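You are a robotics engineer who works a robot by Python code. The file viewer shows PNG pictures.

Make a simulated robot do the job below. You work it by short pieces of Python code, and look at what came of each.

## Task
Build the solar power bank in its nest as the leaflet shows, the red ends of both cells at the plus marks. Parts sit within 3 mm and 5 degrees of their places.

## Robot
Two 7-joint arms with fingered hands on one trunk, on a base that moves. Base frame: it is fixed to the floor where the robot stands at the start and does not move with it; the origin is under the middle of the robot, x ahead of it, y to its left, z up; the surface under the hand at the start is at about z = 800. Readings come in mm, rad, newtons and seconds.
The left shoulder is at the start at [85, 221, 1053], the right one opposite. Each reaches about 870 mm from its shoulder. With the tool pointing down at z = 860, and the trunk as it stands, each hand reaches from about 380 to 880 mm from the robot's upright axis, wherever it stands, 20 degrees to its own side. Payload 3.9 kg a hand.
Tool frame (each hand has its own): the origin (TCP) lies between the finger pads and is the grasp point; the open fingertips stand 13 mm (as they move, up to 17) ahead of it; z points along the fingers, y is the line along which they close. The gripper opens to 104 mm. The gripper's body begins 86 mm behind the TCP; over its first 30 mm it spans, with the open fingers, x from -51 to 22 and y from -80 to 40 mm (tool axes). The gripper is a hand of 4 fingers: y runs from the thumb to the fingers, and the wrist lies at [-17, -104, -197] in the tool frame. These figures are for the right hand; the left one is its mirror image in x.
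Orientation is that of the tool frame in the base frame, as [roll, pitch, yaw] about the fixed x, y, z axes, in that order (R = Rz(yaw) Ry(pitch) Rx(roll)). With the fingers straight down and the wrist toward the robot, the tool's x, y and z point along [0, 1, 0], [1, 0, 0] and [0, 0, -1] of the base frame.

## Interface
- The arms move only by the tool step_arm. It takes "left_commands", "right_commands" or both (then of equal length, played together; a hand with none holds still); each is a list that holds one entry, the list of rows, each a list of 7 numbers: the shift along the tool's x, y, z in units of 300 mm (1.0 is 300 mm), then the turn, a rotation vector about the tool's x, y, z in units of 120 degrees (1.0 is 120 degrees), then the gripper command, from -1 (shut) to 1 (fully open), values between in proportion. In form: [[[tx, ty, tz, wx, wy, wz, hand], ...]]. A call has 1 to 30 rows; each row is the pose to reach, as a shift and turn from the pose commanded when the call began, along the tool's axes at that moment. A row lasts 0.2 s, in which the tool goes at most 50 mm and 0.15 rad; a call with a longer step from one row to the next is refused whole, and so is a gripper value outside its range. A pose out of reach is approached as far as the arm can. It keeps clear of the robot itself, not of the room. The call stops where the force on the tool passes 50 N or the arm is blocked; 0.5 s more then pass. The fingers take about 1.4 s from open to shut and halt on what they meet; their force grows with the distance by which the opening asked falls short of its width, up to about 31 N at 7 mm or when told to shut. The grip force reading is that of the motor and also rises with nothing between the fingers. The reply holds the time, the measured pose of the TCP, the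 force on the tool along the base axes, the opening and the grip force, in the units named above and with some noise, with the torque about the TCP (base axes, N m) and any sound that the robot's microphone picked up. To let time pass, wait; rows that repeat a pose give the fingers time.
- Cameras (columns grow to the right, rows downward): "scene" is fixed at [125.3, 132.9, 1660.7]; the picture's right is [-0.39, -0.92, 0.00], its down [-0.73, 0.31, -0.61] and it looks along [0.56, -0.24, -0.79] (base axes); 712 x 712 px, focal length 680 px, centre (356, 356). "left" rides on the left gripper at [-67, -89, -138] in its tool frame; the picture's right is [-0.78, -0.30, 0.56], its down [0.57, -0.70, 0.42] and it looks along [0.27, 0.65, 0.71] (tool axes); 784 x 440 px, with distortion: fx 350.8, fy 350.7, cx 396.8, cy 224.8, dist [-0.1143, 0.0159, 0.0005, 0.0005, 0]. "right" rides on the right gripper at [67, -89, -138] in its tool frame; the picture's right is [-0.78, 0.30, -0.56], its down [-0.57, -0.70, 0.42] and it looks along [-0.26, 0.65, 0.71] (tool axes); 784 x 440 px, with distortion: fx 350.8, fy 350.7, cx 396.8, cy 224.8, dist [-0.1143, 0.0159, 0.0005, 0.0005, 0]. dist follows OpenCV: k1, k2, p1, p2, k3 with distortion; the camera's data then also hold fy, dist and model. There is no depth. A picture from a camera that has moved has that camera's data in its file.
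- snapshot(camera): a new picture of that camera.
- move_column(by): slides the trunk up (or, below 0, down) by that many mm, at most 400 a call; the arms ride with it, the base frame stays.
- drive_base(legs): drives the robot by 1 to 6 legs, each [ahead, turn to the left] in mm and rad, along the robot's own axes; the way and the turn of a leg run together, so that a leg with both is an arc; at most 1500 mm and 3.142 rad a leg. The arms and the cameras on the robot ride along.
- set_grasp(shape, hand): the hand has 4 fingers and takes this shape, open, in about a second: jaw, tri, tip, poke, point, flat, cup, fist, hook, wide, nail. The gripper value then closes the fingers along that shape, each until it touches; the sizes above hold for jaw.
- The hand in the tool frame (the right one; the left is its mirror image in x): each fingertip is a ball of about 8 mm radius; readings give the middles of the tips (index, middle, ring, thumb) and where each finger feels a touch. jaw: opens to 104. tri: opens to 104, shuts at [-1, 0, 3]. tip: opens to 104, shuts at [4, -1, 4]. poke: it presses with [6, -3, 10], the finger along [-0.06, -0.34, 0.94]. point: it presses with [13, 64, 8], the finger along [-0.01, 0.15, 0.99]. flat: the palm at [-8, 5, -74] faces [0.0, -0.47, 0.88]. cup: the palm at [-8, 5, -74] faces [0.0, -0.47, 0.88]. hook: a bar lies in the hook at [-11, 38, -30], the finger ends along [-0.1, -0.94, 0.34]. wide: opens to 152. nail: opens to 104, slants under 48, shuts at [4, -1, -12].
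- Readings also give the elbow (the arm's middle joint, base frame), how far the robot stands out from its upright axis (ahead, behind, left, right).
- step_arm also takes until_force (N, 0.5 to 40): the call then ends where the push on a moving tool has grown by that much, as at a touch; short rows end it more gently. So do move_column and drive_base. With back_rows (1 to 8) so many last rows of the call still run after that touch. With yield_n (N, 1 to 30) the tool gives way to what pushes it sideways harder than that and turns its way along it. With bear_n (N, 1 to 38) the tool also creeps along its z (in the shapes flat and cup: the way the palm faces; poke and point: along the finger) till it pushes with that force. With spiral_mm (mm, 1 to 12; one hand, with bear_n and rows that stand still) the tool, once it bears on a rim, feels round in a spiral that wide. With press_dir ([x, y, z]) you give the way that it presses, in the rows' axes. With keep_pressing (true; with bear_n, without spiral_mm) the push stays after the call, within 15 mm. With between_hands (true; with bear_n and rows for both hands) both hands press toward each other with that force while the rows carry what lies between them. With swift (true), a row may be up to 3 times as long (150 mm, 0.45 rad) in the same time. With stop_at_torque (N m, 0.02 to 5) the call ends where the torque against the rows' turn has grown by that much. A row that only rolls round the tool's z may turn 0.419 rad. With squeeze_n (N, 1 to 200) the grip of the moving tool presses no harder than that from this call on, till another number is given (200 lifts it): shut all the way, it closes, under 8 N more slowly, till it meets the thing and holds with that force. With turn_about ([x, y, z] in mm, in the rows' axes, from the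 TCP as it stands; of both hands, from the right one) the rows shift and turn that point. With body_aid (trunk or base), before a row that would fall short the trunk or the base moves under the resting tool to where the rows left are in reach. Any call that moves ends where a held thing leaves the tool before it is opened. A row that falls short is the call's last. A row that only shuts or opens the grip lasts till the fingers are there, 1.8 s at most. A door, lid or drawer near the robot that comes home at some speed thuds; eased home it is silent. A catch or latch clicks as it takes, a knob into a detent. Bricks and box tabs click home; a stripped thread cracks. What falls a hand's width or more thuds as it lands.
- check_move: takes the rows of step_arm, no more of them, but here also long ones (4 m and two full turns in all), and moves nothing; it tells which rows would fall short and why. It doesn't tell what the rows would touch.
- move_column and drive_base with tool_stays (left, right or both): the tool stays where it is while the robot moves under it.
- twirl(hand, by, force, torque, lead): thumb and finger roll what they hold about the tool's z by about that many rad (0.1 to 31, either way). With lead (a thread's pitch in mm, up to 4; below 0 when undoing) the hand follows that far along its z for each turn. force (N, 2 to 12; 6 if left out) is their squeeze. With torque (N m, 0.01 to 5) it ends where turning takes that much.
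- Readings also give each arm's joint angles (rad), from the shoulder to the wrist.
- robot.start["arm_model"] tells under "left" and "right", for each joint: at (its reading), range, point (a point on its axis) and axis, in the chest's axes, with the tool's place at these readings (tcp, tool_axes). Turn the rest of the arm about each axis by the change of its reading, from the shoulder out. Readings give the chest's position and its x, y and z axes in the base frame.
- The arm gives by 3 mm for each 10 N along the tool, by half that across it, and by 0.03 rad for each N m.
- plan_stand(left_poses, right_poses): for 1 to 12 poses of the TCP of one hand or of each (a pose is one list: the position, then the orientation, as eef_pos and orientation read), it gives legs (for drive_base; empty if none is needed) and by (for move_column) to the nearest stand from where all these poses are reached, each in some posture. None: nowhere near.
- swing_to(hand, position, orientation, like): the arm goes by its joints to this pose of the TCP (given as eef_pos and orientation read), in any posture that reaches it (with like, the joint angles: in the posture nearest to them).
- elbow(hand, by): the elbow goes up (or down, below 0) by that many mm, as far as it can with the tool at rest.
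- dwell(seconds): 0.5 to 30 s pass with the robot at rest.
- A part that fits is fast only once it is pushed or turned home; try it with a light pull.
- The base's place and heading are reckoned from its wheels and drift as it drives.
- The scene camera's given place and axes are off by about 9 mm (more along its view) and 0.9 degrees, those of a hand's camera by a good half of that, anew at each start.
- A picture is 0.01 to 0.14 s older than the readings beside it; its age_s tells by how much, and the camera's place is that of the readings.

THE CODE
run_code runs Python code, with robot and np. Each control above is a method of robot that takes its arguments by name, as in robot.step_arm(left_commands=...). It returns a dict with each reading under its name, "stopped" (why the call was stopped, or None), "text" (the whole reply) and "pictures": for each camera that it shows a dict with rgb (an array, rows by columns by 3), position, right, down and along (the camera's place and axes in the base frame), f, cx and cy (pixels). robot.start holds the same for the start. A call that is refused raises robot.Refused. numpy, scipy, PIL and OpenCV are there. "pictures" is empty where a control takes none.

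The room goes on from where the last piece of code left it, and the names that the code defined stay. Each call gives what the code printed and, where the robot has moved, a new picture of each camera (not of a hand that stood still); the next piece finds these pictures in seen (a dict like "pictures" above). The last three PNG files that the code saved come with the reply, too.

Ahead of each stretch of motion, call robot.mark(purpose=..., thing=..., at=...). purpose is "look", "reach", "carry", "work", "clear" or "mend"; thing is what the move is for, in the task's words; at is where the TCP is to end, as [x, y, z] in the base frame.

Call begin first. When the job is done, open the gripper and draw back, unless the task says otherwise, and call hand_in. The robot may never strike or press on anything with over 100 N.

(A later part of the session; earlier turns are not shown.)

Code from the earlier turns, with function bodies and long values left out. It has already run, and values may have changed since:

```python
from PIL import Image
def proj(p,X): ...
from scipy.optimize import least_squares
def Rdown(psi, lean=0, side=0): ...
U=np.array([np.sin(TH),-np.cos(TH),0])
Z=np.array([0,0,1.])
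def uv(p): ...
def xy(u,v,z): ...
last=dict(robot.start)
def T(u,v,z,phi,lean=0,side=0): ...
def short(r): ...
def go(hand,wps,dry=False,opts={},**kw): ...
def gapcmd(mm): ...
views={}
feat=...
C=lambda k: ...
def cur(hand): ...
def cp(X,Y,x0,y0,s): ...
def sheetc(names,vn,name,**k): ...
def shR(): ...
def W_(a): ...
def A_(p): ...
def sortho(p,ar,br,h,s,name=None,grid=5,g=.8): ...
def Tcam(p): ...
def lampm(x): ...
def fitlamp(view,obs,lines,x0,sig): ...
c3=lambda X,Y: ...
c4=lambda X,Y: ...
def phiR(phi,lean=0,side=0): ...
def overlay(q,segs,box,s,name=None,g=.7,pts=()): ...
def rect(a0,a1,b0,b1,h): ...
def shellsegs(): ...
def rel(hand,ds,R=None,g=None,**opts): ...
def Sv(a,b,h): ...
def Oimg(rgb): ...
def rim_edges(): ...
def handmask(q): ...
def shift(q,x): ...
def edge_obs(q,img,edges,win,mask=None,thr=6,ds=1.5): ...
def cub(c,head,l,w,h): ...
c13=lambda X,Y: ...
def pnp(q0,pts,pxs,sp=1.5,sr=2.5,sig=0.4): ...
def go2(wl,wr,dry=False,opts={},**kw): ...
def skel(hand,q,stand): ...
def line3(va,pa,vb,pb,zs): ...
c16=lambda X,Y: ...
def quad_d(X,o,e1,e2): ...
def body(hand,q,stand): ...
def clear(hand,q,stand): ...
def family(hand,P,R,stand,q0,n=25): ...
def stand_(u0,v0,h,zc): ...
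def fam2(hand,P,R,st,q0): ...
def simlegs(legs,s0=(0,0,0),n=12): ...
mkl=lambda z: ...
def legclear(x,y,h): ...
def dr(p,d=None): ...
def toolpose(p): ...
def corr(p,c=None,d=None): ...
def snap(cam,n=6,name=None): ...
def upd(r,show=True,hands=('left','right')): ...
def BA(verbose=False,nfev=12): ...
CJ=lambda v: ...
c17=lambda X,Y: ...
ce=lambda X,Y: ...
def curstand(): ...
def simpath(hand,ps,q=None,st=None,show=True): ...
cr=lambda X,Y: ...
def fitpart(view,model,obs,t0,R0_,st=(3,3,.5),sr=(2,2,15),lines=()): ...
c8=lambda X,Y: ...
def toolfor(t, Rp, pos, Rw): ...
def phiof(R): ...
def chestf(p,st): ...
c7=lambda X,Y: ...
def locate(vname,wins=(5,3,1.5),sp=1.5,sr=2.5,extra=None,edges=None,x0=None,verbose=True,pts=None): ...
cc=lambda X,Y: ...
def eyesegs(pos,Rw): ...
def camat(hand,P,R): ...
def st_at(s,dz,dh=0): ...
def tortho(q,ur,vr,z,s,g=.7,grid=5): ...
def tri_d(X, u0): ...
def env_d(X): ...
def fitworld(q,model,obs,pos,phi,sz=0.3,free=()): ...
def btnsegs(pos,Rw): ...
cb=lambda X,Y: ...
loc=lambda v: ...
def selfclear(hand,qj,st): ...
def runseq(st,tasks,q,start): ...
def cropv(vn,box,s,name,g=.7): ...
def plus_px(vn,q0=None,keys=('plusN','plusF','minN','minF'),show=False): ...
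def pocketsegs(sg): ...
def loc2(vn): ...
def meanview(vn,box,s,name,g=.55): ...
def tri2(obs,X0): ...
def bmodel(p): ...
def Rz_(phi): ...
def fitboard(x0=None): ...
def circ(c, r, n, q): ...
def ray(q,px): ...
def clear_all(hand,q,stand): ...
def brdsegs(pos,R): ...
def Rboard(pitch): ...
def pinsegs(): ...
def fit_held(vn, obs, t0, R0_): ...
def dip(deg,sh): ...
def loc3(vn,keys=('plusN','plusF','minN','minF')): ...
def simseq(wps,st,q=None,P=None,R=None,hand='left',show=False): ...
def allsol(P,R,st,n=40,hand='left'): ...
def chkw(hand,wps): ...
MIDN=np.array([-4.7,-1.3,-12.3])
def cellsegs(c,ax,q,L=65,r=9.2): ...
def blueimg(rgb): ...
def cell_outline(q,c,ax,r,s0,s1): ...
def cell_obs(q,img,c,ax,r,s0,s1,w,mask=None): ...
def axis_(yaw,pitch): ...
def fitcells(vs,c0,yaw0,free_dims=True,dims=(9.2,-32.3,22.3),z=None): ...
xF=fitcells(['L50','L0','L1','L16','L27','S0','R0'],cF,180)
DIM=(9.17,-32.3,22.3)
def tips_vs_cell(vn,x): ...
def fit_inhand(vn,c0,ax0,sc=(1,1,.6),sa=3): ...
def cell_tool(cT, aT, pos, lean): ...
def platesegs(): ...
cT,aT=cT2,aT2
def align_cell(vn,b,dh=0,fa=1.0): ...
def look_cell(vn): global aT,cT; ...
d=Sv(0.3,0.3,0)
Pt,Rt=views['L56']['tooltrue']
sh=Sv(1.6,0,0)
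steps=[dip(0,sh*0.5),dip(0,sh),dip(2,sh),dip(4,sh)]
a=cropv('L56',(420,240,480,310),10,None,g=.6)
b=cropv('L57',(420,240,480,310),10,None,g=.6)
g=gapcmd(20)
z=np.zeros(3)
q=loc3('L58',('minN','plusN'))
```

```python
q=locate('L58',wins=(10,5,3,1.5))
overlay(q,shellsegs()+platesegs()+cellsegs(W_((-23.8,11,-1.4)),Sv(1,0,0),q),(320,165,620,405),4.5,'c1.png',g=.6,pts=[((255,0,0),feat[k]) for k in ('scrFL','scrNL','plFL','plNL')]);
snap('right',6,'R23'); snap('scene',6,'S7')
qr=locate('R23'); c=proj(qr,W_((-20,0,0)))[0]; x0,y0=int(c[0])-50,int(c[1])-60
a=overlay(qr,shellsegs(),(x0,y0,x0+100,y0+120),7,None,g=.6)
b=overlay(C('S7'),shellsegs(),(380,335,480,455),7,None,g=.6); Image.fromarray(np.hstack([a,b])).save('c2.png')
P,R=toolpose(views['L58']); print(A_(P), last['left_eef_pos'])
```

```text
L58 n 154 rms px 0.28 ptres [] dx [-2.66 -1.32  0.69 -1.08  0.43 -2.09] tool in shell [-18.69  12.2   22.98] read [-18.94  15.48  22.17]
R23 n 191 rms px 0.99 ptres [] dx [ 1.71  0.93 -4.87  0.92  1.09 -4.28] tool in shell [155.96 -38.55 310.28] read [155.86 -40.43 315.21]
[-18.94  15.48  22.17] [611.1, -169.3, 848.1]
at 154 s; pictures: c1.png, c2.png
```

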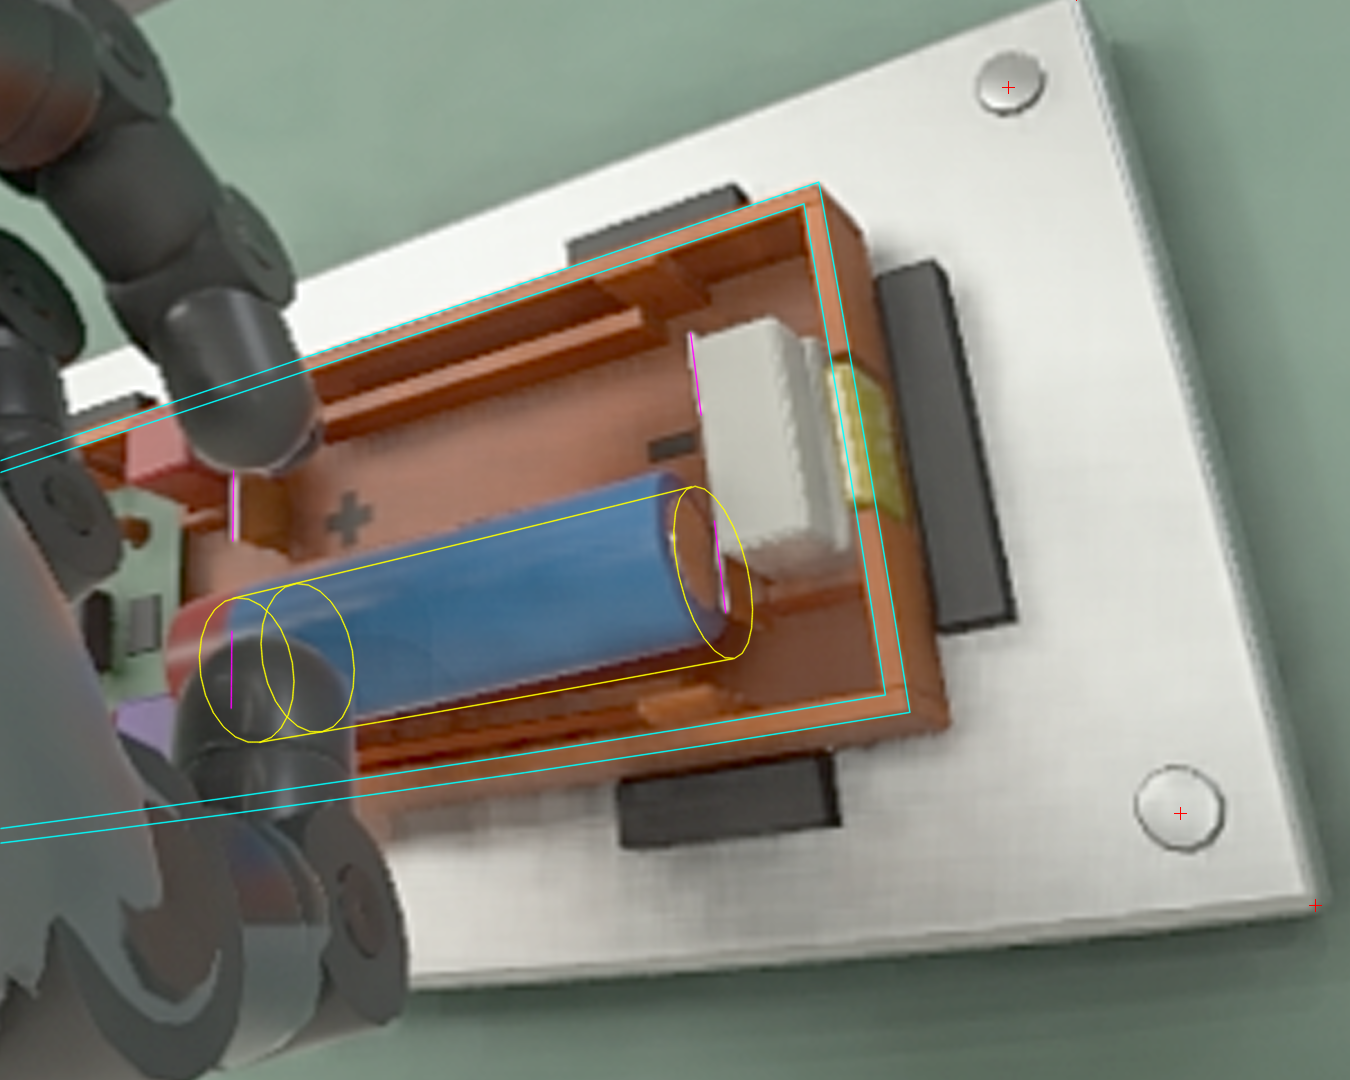

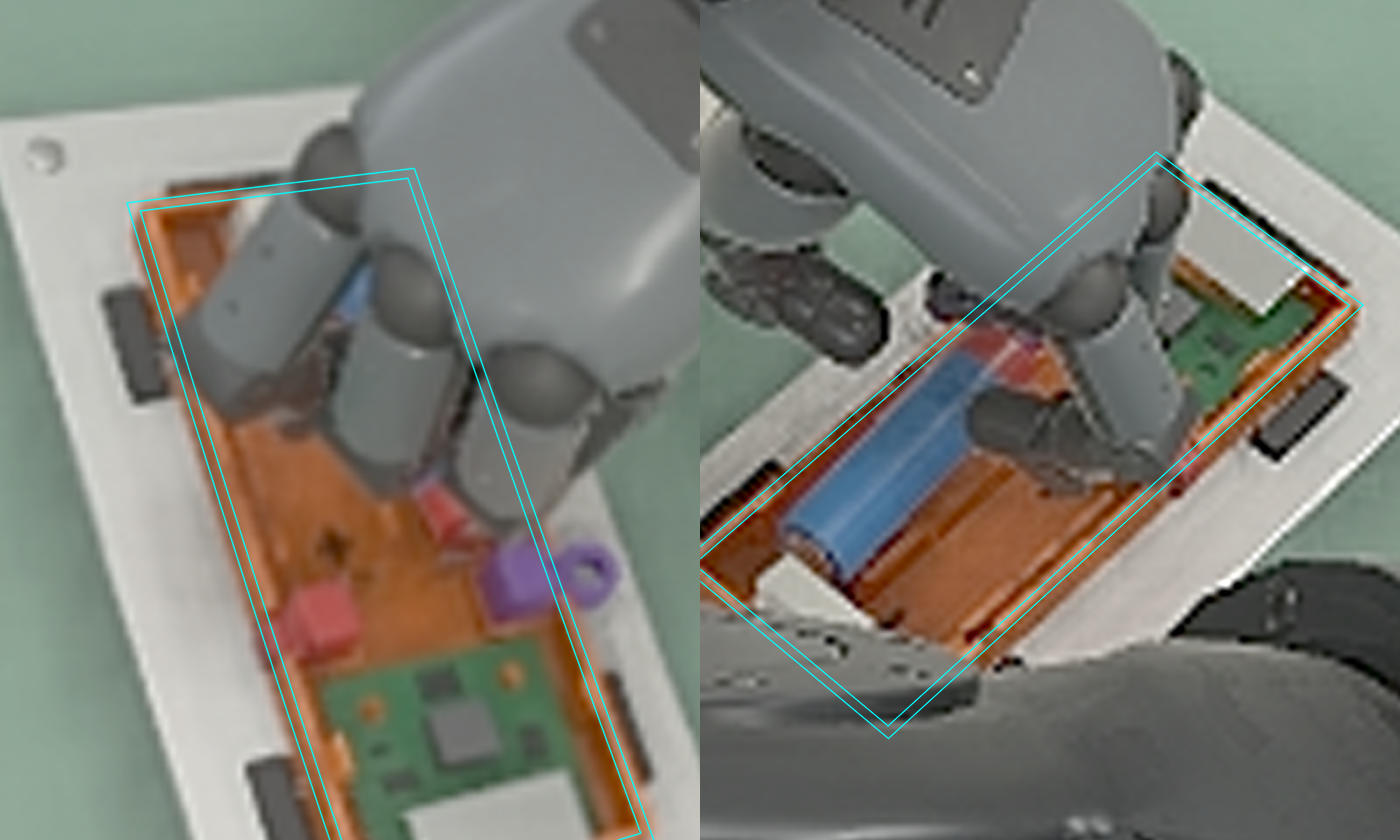

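```python
qs=locate('S7',wins=(3,2,1.5),sp=1.0,sr=0.3) if False else C('S7')
def fit_world_cell(cams_,c0,ax0,ws=(6,4,2,1.5)):
    I=[blueimg(q['rgb']) for q in cams_]; e1=np.cross(Z,ax0); e2=Z
    def pose(x): a=ax0+e1*x[3]+e2*x[4]; return c0+x[:3],a/np.linalg.norm(a)
    x=np.zeros(5)
    for w in ws:
        O=[cell_obs(q,im,*pose(x),*DIM,w) for q,im in zip(cams_,I)]
        def f(x):
            r=[]
            for q,o in zip(cams_,O):
                a=proj(q,cell_outline(q,*pose(x),*DIM)[0]); r+=[(a[j]-p)@n/0.4 for j,p,n in o]
            return np.r_[r,x/np.r_[5,5,5,.2,.2]]
        s=least_squares(f,x,loss='cauchy'); x=s.x
    c,a=pose(x); print('centre',A_(c),'axis',(shR().T@a).round(3),'ends',A_(c-a*32.3),A_(c+a*32.3),[len(o) for o in O]); return c,a
c,a=fit_world_cell([q,qs],W_((-23.8,11,3)),Sv(1,0,0))
A=overlay(q,shellsegs()+platesegs()+cellsegs(c,a,q),(340,245,520,365),5,None,g=.6)
B=overlay(qs,shellsegs()+platesegs()+cellsegs(c,a,qs),(380,370,440,430),10,None,g=.6); Image.fromarray(np.hstack([A,B])).save('c1.png')
cropv('L58',(450,260,510,325),12,'c2.png',g=.55);
```

```text
centre [-23.95  12.03   5.46] axis [1.   0.05 0.04] ends [-56.18  10.31   4.11] [ 8.28 13.75  6.8 ] [38, 40]
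at 154 s; pictures: c1.png, c2.png
```

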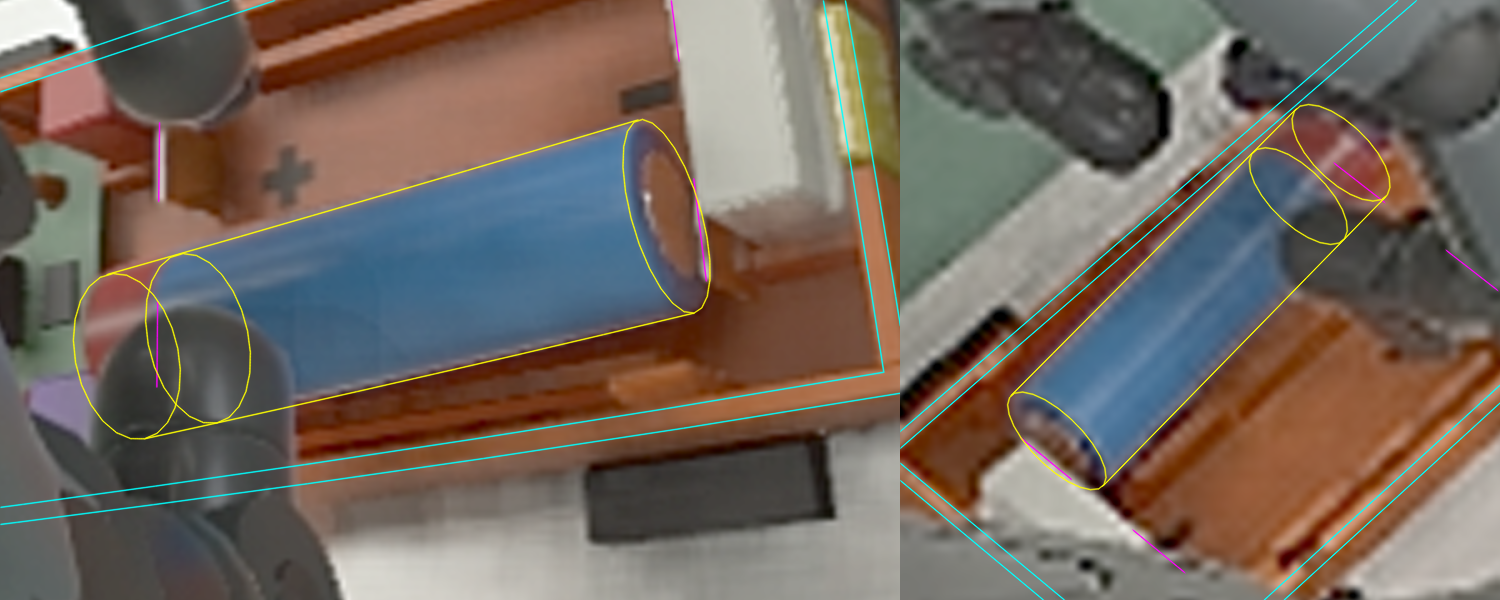

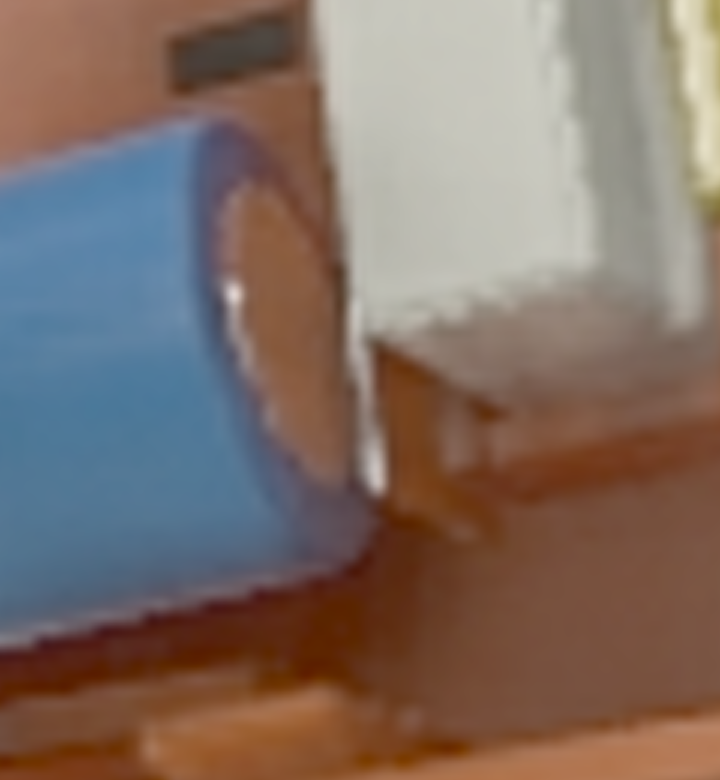

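```python
P0,R0_=cur('left'); Pt,Rt=views['L58']['tooltrue']
mid=Pt+Rt@np.array([-4.3,-0.8,-12.3]); print(A_(mid))
tgt=W_((-21.5,11.8,26)); d=tgt-mid
robot.mark(purpose='work',thing='cell',at=list(map(float,P0+d-Z*10)))
g=gapcmd(1)
r=rel('left',[d*0.5,d*0.9,d],g=[gapcmd(10),g,g],squeeze_n=12)
r=rel('left',[-Z*k for k in (3,6,9,12,15,18,21)],until_force=12)
print(r['text'].count('sound'), [l for l in r['text'].split('\n') if 'sound' in l or 'click' in l or 'heard' in l])
snap('left',6,'L59'); snap('scene',6,'S8'); q=locate('L59',wins=(8,4,2,1.5))
overlay(q,shellsegs()+platesegs()+cellsegs(W_((-23.8,11,-1.4)),Sv(1,0,0),q),(320,205,560,385),5,'c1.png',g=.6);
```

```text
[-23.81  10.5   34.87]
t 155.5 stopped: None
left xyz [ 615.1 -171.   838.6] uvz [384.54 509.63 838.6 ] phi -157.9 zaxis [ 0.09 -0.04 -0.99] F [0.0, -0.6, -0.5] gap 0.8 gf 0.0
  > left joints allow a turn about the tool's z of: [3.316, -2.967]
   cam-derived uvz [379.17 508.46 839.05] shell [-17.83  15.31  13.52] phi -157.78 [0.0882, -0.036, -0.9955] tips [[-7.6, 4.7, -11.0], [11.4, -3.4, -45.9], [29.6, -7.5, -54.2], [-1.5, -12.3, -13.2]] q [0.709, 0.846, -1.08, 1.759, 1.606, -1.117, -1.354]
t 157.5 stopped: stopped in row 7 (left hand): the force on the tool changed by as much as was asked; the commanded pose now lies on the row's line, as far along as the tool got
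left xyz [ 613.4 -172.2  827.8] uvz [385.03 507.61 827.8 ] phi -157.9 zaxis [ 0.09 -0.04 -0.99] F [0.4, 0.3, 2.6] gap 0.1 gf 11.9
  > left joints allow a turn about the tool's z of: [3.316, -2.967]
  > heard: snap
  > stopped in row 7 (left hand): the force on the tool changed by as much as was asked; the commanded pose now lies on the row's line, as far along as the tool got
   cam-derived uvz [381.36 507.7  828.72] shell [-15.63  14.55   3.2 ] phi -157.72 [0.0902, -0.0375, -0.9952] tips [[-6.8, 1.9, -12.6], [10.6, -2.2, -58.1], [30.2, -5.5, -63.5], [1.6, -5.9, -14.3]] q [0.702, 0.824, -1.089, 1.728, 1.595, -1.108, -1.368]
0 ['heard: snap']
L59 n 140 rms px 0.27 ptres [] dx [-1.21 -0.91 -0.52 -0.51 -0.02 -1.6 ] tool in shell [-15.25  12.9    2.73] read [-15.63  14.55   3.2 ]
at 157 s; pictures: scene, left, c1.png
```

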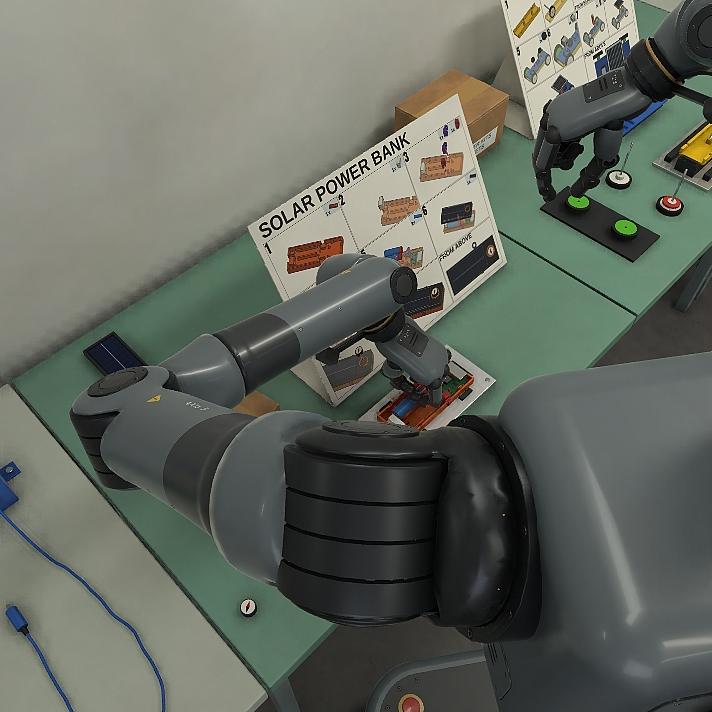

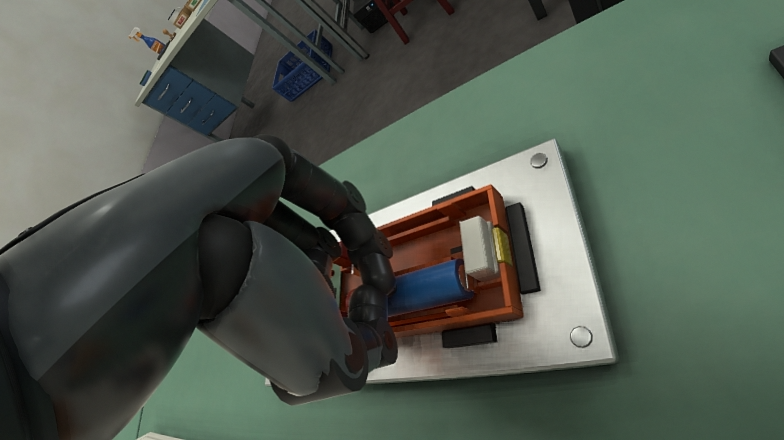

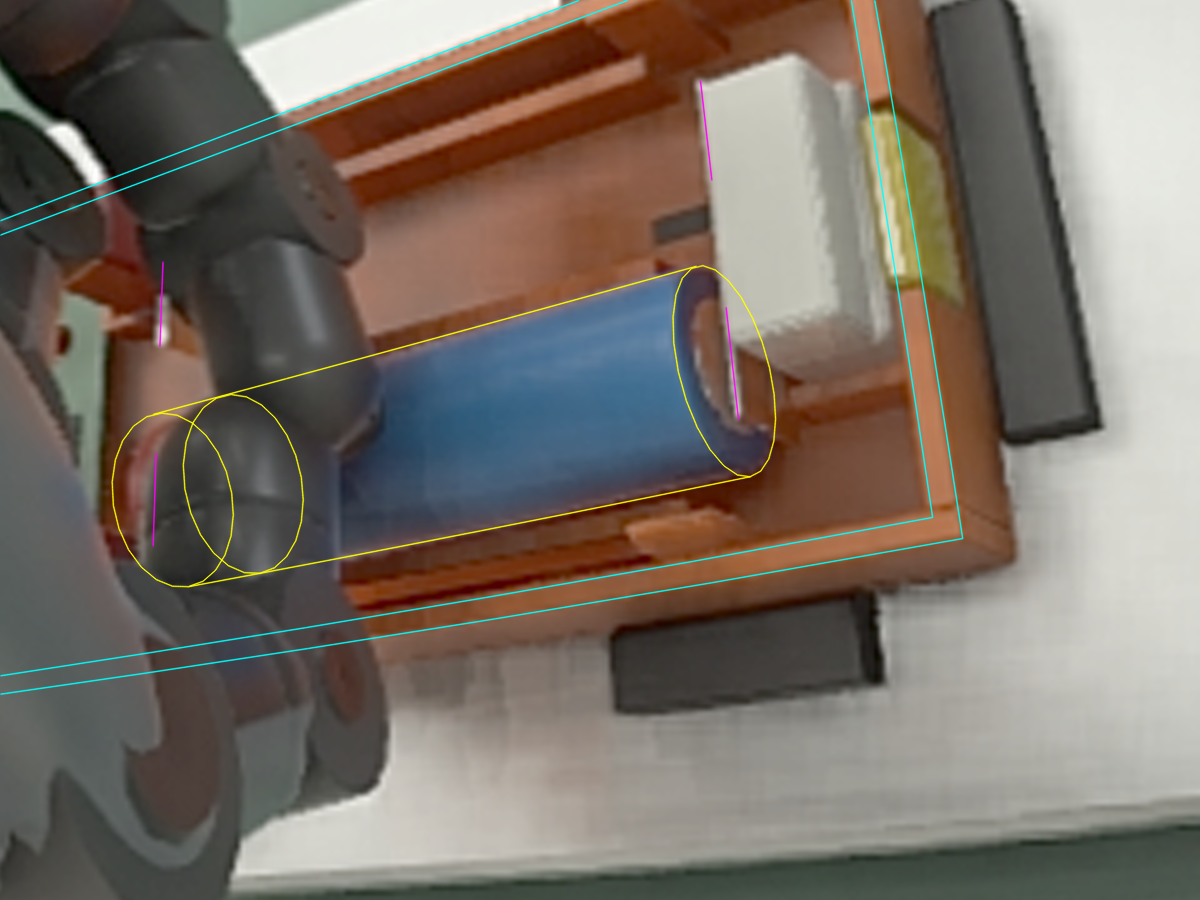

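```python
xF2=fitcells(['L53'],xF[:3],180,free_dims=False,dims=DIM,z=(814,0.2)); xF3=fitcells(['L50'],xF[:3],180,free_dims=False,dims=DIM,z=(814,0.2))
cF=xy(158,504.3,814)
Rc_=Rdown(18.5+21.5,0,0); Pc=cF+Z*3.5-Rc_@MIDN; print(uv(Pc))
robot.mark(purpose='reach',thing='second cell',at=list(map(float,Pc)))
P0,R0_=cur('left')
wps=[(P0+Z*22,R0_,gapcmd(8)),T(365,498,868,-125)+(gapcmd(30),),T(335,490,878,-62),T(215,500,858,8),(Pc+Z*30+U*6,Rc_),(Pc+Z*18,Rc_)]
ps=go('left',wps,dry=True,smooth=0.5,astep=0.14); o=simpath('left',ps); print([round(selfclear('left',oo[2],curstand())) for oo in o])
```

```text
[157.05 505.64 813.94] yaw 179.66 r 9.17 s1 22.30 {'L53': 26} rms 0.66
[157.41 504.75 813.86] yaw 180.62 r 9.17 s1 22.30 {'L50': 20} rms 1.12
[153.13 504.04 805.2 ]
25 rows; every row is in reach
left min clear (31, 'box', 'fing') end (31, 'box', 'fing') maxerr 0.0 q_end [-0.51  0.56 -0.62  2.18 -0.51 -1.48  1.66]
[113, 117, 121, 125, 128, 132, 135, 136, 137, 130, 116, 103, 90, 76, 64, 53, 43, 34, 27, 21, 16, 12, 13, 17, 22]
at 157 s; pictures: scene
```

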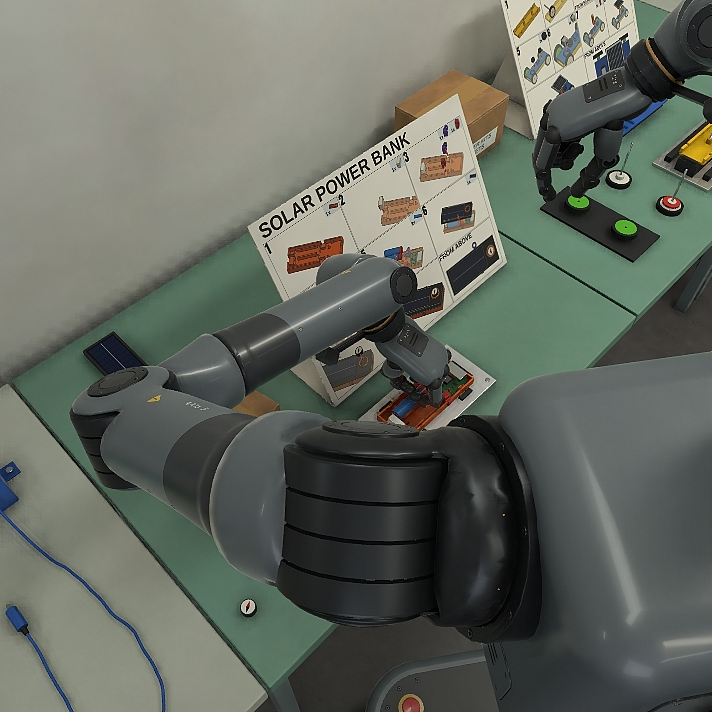

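```python
r=go('left',wps,smooth=0.5,astep=0.14)
snap('left',6,'L60'); snap('right',6,'R24'); snap('scene',6,'S9')
x=fitcells(['L60'],cF,180,free_dims=False,dims=DIM,z=(814,0.3)); tips_vs_cell('L60',x)
q=C('L60'); overlay(q,cellsegs(x[:3],axis_(x[3],0),q),(300,200,520,400),4.5,'c1.png',g=.6);
```

```text
t 163.0 stopped: None
left xyz [529.9  39.4 821.1] uvz [157.55 507.47 821.1 ] phi 18.2 zaxis [-0.  0. -1.] F [-0.1, -0.1, -0.8] gap 29.6 gf 0.0
  > left joints allow a turn about the tool's z of: [1.92, -1.047]
   cam-derived uvz [153.58 505.62 821.2 ] shell [-243.41   12.97   -4.32] phi 18.54 [-0.0039, 0.0027, -1.0] tips [[-9.4, 21.7, -12.6], [10.5, -3.7, -45.9], [29.4, -7.2, -54.0], [-0.1, -22.9, -12.6]] q [-0.51, 0.534, -0.607, 2.171, -0.518, -1.475, 1.641]
[154.78 505.34 813.82] yaw 179.99 r 9.17 s1 22.30 {'L60': 43} rms 1.23
tips in cell frame [array([ -0.8, -23.9,  19.9]), array([-6.3, 21.4, 20. ])]
at 163 s; pictures: scene, left, c1.png
```

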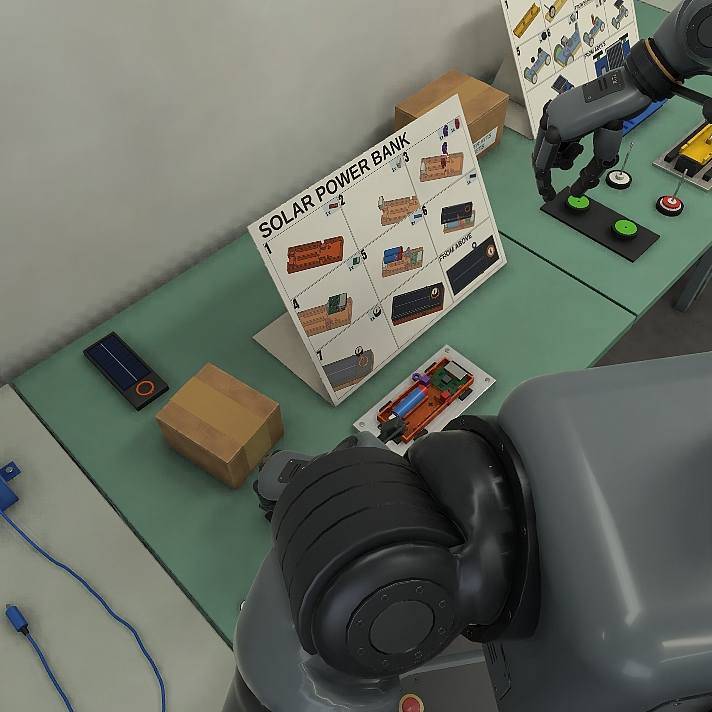

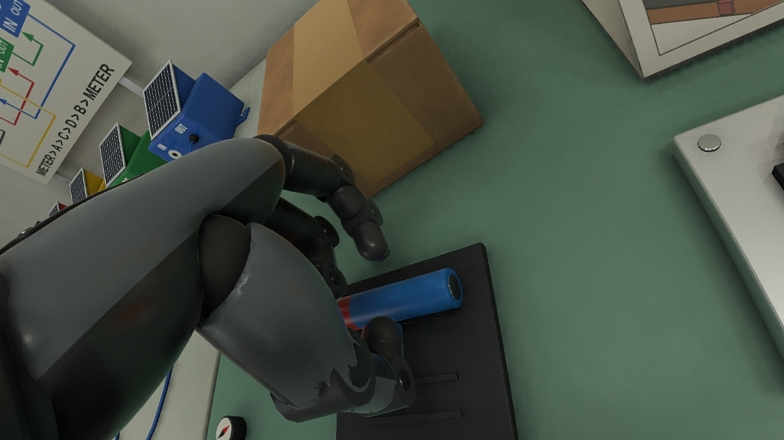

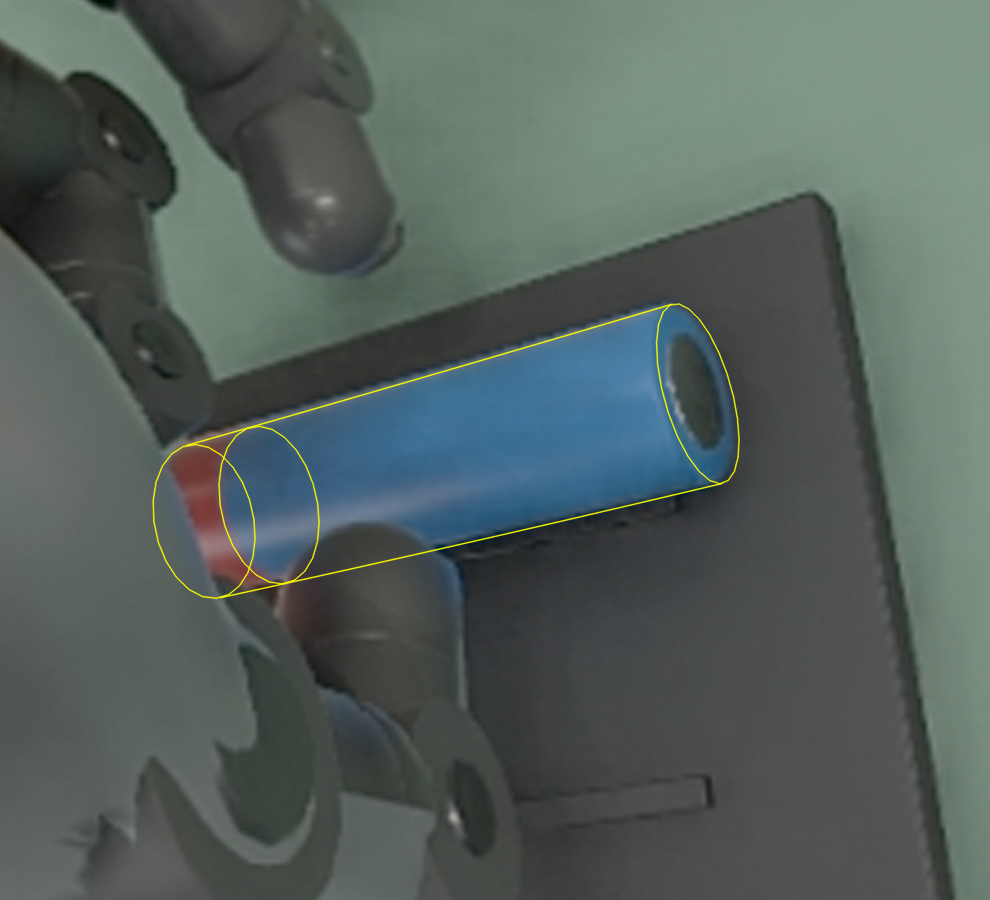

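```python
ax=axis_(x[3],0); d=ax*3.6+np.cross(Z,ax)*1.0-Z*16.6; dxy=d*[1,1,0]
r=rel('left',[dxy*0.7+Z*d[2]*0.25,dxy+Z*d[2]*0.6,dxy+Z*d[2]*0.9,d],g=[gapcmd(30),gapcmd(30),gapcmd(26),gapcmd(26)])
snap('left',6,'L61')
x=fitcells(['L61'],x[:3],x[3],free_dims=False,dims=DIM,z=(814,0.3)); tips_vs_cell('L61',x)
q=C('L61'); overlay(q,cellsegs(x[:3],axis_(x[3],0),q),(300,200,500,380),5,'c1.png',g=.6)
qr=locate('R24'); qs=C('S9')
c,a=fit_world_cell([qr,qs],W_((-23.8,11,-1.4)),Sv(1,0,0),ws=(2,1.5))
cc=proj(qr,W_((-10,0,0)))[0]; x0,y0=int(cc[0])-50,int(cc[1])-60
A=overlay(qr,shellsegs()+cellsegs(W_((-23.8,11,-1.4)),Sv(1,0,0),qr),(x0,y0,x0+100,y0+120),7,None,g=.6)
B=overlay(qs,shellsegs()+cellsegs(W_((-23.8,11,-1.4)),Sv(1,0,0),qs),(380,335,480,455),7,None,g=.6); Image.fromarray(np.hstack([A,B])).save('c2.png')
```

```text
t 164.2 stopped: None
left xyz [525.   43.5 804.7] uvz [151.94 504.41 804.7 ] phi 18.1 zaxis [-0.  0. -1.] F [0.0, -0.6, -0.4] gap 25.8 gf 0.1
  > left joints allow a turn about the tool's z of: [6.283, -1.222]
   cam-derived uvz [149.24 501.02 804.98] shell [-247.77    8.38  -20.55] phi 18.39 [-0.0027, 0.0031, -1.0] tips [[-9.4, 19.8, -10.4], [10.5, -3.7, -45.9], [29.4, -7.2, -54.0], [0.2, -20.9, -13.1]] q [-0.524, 0.534, -0.611, 2.128, -0.532, -1.429, 1.669]
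[154.9  503.58 814.29] yaw 180.56 r 9.18 s1 22.30 {'L61': 41} rms 1.31
tips in cell frame [array([  2.8, -19.2,   1. ]), array([-0.6, 22.4,  3.8])]
R24 n 311 rms px 0.93 ptres [] dx [ 3.21  2.62 -4.59  0.25  0.29  3.07] tool in shell [154.96 -38.34 310.98] read [156.62 -42.24 315.59]
centre [-23.83  12.28  -1.88] axis [1.   0.01 0.02] ends [-56.12  11.79  -2.41] [ 8.47 12.77 -1.35] [49, 43]
at 164 s; pictures: scene, left, c1.png, c2.png
```

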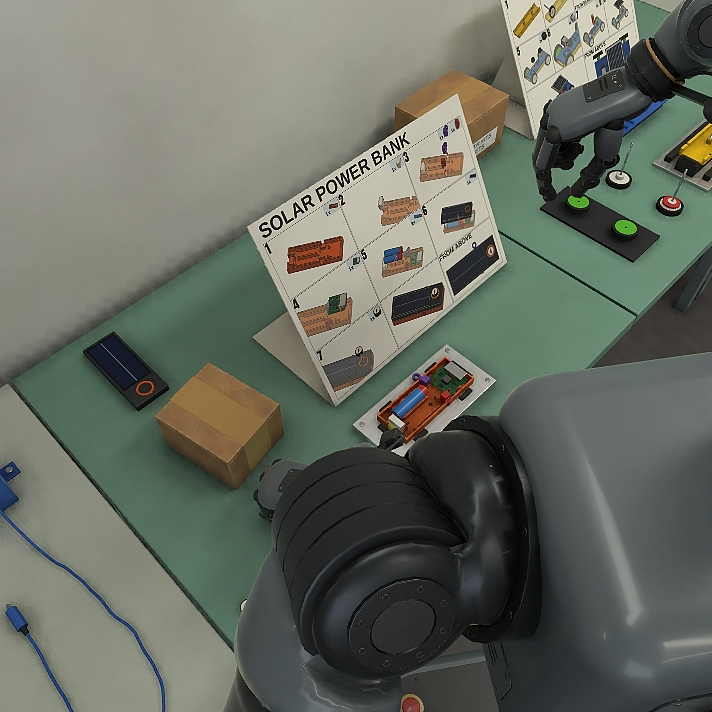

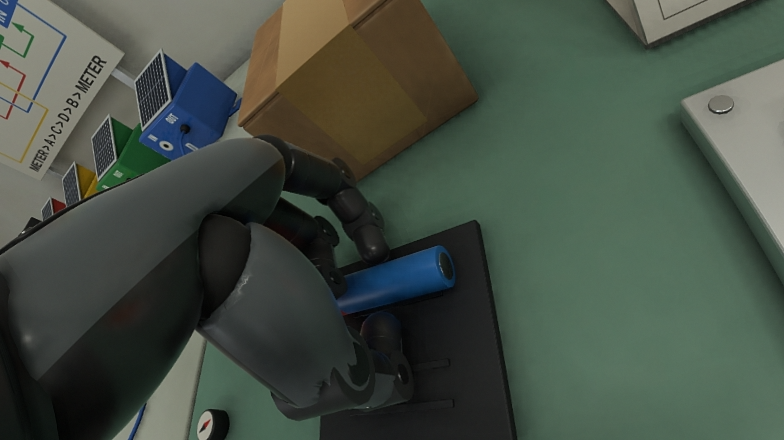

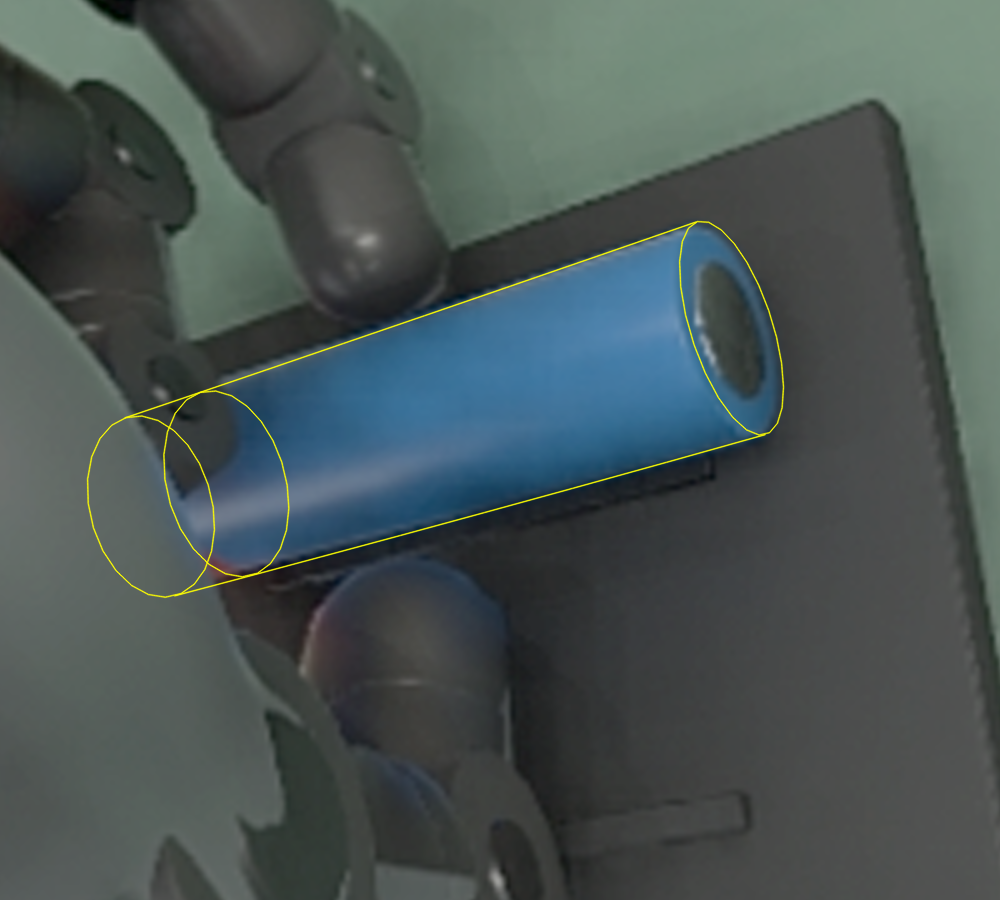

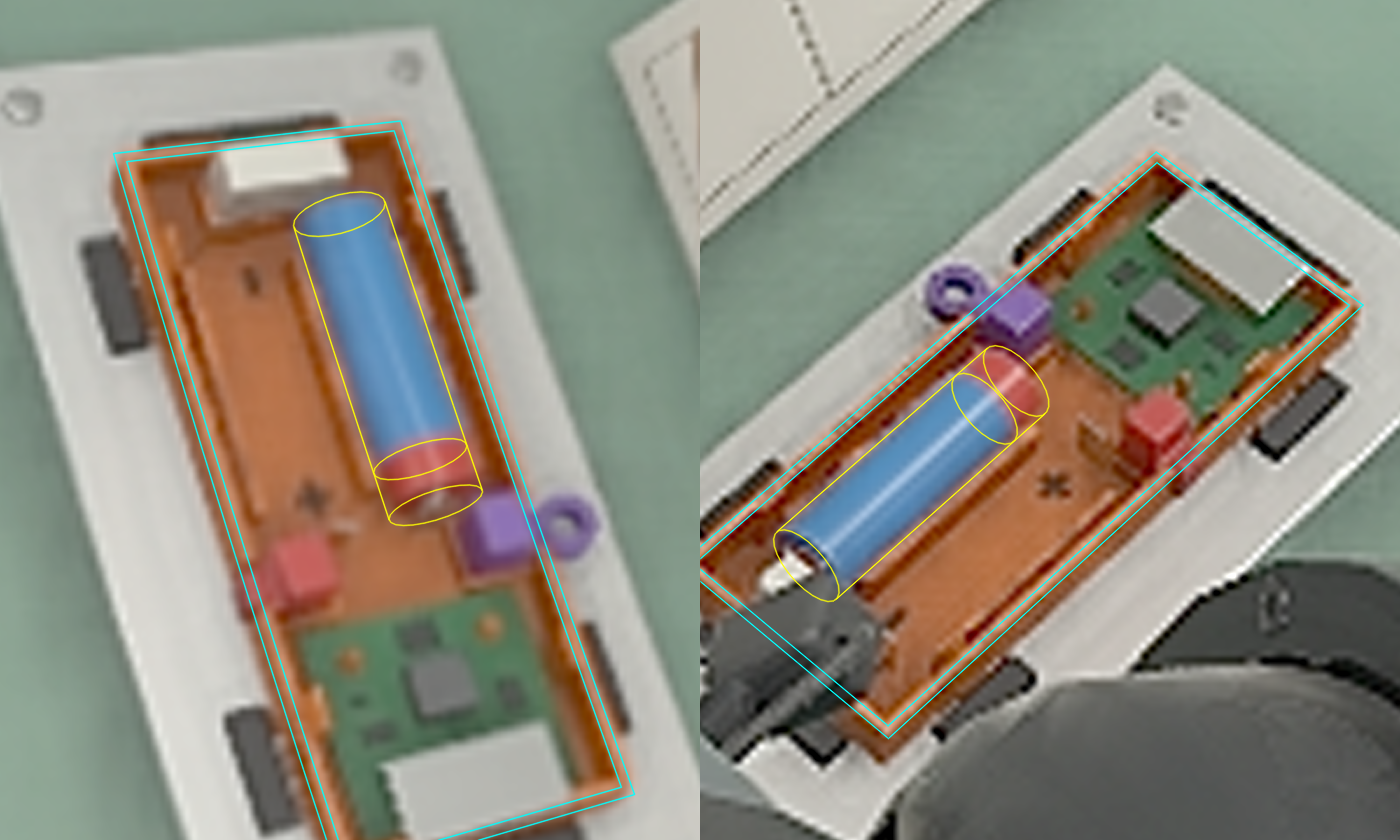

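```python
d=-ax*0.6-np.cross(Z,ax)*1.0+Z*0.7
r=rel('left',[d,d,d],g=[gapcmd(22),-1,-1],squeeze_n=7)
snap('left',6,'L62')
x=fitcells(['L62'],x[:3],x[3],free_dims=False,dims=DIM,z=(814,0.1)); tips_vs_cell('L62',x)
tc=last['left_touch']; print(tc)
P,R=toolpose(views['L62']); c0=R.T@(x[:3]-P); a0=R.T@axis_(x[3],0); print(c0,a0)
robot.mark(purpose='carry',thing='second cell',at=list(map(float,W_((-19,-9,0)))))
r=rel('left',[Z*4,Z*11,Z*19+U*2,Z*24+U*5])
snap('left',6,'L63')
a=cropv('L62',(320,225,480,345),5,None,g=.6); b=cropv('L63',(320,225,480,345),5,None,g=.6); Image.fromarray(np.hstack([a,b])).save('c1.png')
```

```text
t 165.9 stopped: None
left xyz [526.9  42.8 805.5] uvz [153.29 505.92 805.5 ] phi 18.2 zaxis [-0.    0.01 -1.  ] F [1.3, 0.2, 2.3] gap 12.8 gf 3.0
  > left_mean force: [0.54, 0.37, 0.47]
  > left_touch: [[-5.7, 7.5, -11.4], -, -, [-3.5, -10.9, -11.8]]
  > right_mean force: [0.28, -0.29, -0.05]
  > left joints allow a turn about the tool's z of: [6.283, -1.222]
   cam-derived uvz [149.57 502.83 806.67] shell [-247.44   10.18  -18.85] phi 18.39 [-0.0035, 0.0042, -1.0] tips [[-7.4, 11.4, -10.6], [10.7, -3.4, -51.9], [29.5, -7.7, -59.8], [0.5, -16.6, -13.4]] q [-0.518, 0.532, -0.609, 2.131, -0.529, -1.435, 1.663]
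[154.07 503.09 814.01] yaw 179.93 r 9.17 s1 22.30 {'L62': 35} rms 1.45
tips in cell frame [array([  1.1, -12.9,   3.2]), array([-0.4, 16.1,  6.1])]
[[-5.7, 7.5, -11.4], None, None, [-3.5, -10.9, -11.8]]
[-4.31 -1.18 -7.36] [0.95 0.32 0.01]
t 167.2 stopped: None
left xyz [528.4  37.7 827.9] uvz [158.58 505.45 827.9 ] phi 18.2 zaxis [-0.  0. -1.] F [-0.3, -0.3, -1.0] gap 12.9 gf 2.9
  > left_touch: [[-5.3, 5.9, -10.5], -, -, [-2.0, -11.4, -12.0]]
  > left joints allow a turn about the tool's z of: [1.92, -1.047]
   cam-derived uvz [154.64 502.89 828.87] shell [-242.37   10.23    3.35] phi 18.41 [-0.004, 0.0034, -1.0] tips [[-8.2, 11.2, -12.9], [10.7, -3.4, -51.9], [29.9, -6.1, -60.5], [-0.5, -18.1, -13.0]] q [-0.515, 0.524, -0.604, 2.194, -0.525, -1.491, 1.621]
at 167 s; pictures: scene, left, c1.png
```

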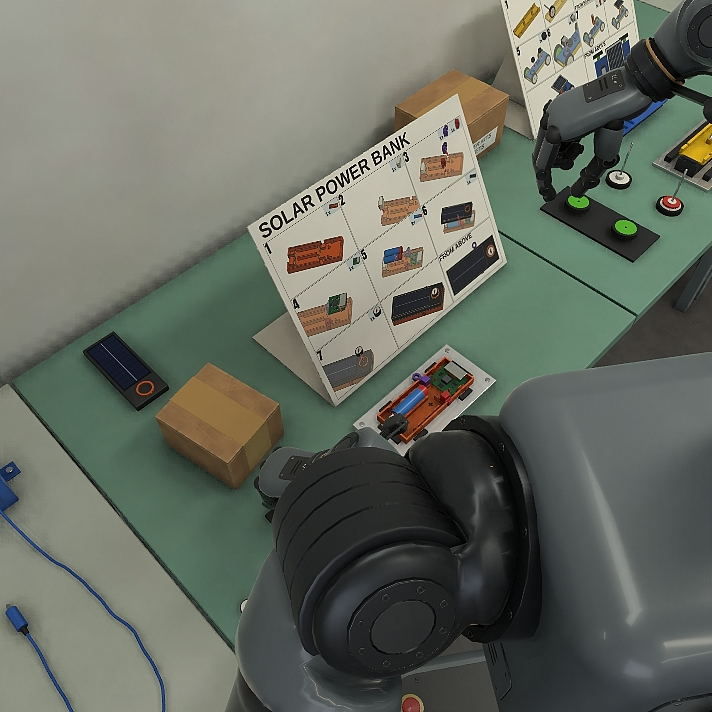

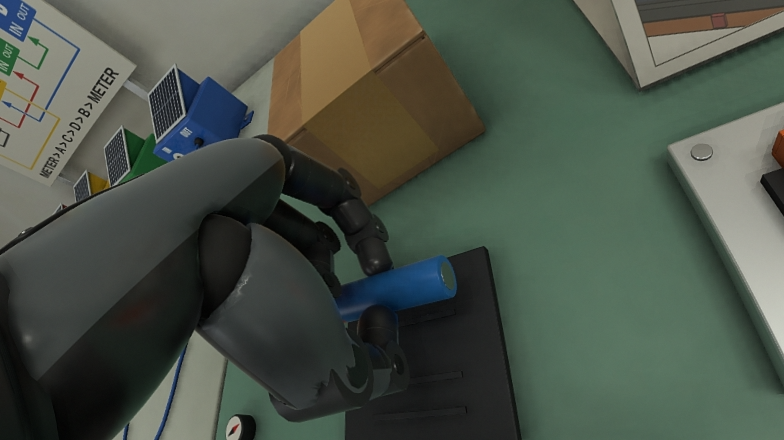

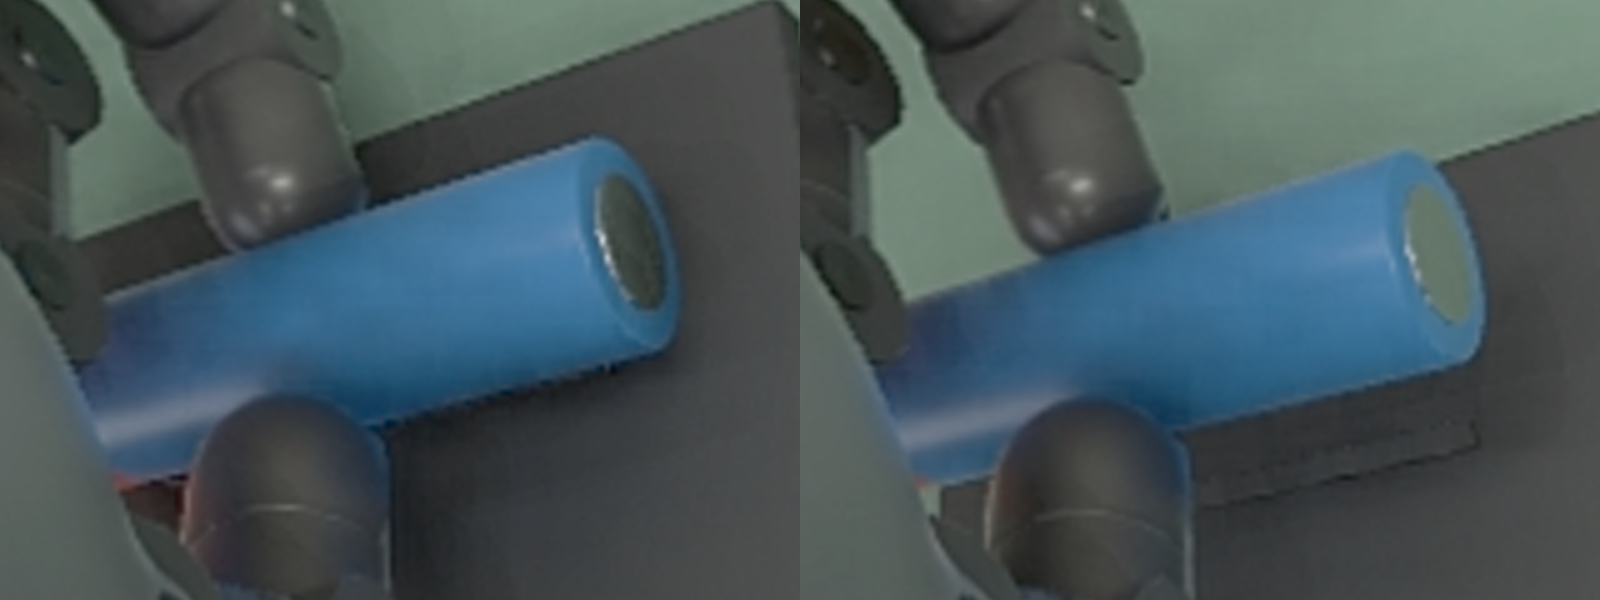

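```python
r=robot.dwell(seconds=1.5); upd(r,hands=('left',))
snap('left',6,'L64')
a=cropv('L63',(320,225,480,345),5,None,g=.6); b=cropv('L64',(320,225,480,345),5,None,g=.6); Image.fromarray(np.hstack([a,b])).save('c1.png')
c0[2]=-7.7
cT,aT=fit_inhand('L62',c0,a0,sc=(2,2,.03),sa=0.15)
cT,aT=fit_inhand('L63',cT,aT,sc=(1,1,.03),sa=0.4)
cT,aT=fit_inhand('L64',cT,aT,sc=(1,1,.03),sa=0.4)
```

```text
t 168.7 stopped: None
left xyz [528.6  37.7 827.9] uvz [158.66 505.64 827.9 ] phi 18.2 zaxis [-0.01  0.01 -1.  ] F [-0.6, -0.1, -0.1] gap 12.9 gf 3.3
  > left_mean force: [-0.11, 0.24, -0.59]
  > left_touch: [[-6.5, 6.2, -10.6], -, -, [-3.3, -11.1, -12.3]]
  > right_mean force: [0.21, 0.02, -0.04]
   cam-derived uvz [154.74 503.06 828.82] shell [-242.26   10.41    3.3 ] phi 18.41 [-0.004, 0.0039, -1.0] tips [[-8.2, 11.2, -12.9], [10.7, -3.4, -51.9], [29.9, -6.1, -60.5], [-0.5, -18.1, -13.0]] q [-0.515, 0.524, -0.606, 2.194, -0.525, -1.492, 1.621]
L62 cell in tool [-4.45 -1.16 -7.7 ] [0.95 0.32 0.01] dx [-0.14  0.01 -0.  ] [-0.07  0.  ] n 34 med 1.04
L63 cell in tool [-4.61 -2.21 -7.7 ] [0.94 0.34 0.  ] dx [-0.16 -1.05  0.  ] [-1.3  0.1] n 37 med 0.77
L64 cell in tool [-4.62 -2.21 -7.7 ] [0.94 0.34 0.  ] dx [-0.    0.01  0.  ] [0.06 0.04] n 36 med 0.74
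at 169 s; pictures: scene, c1.png
```

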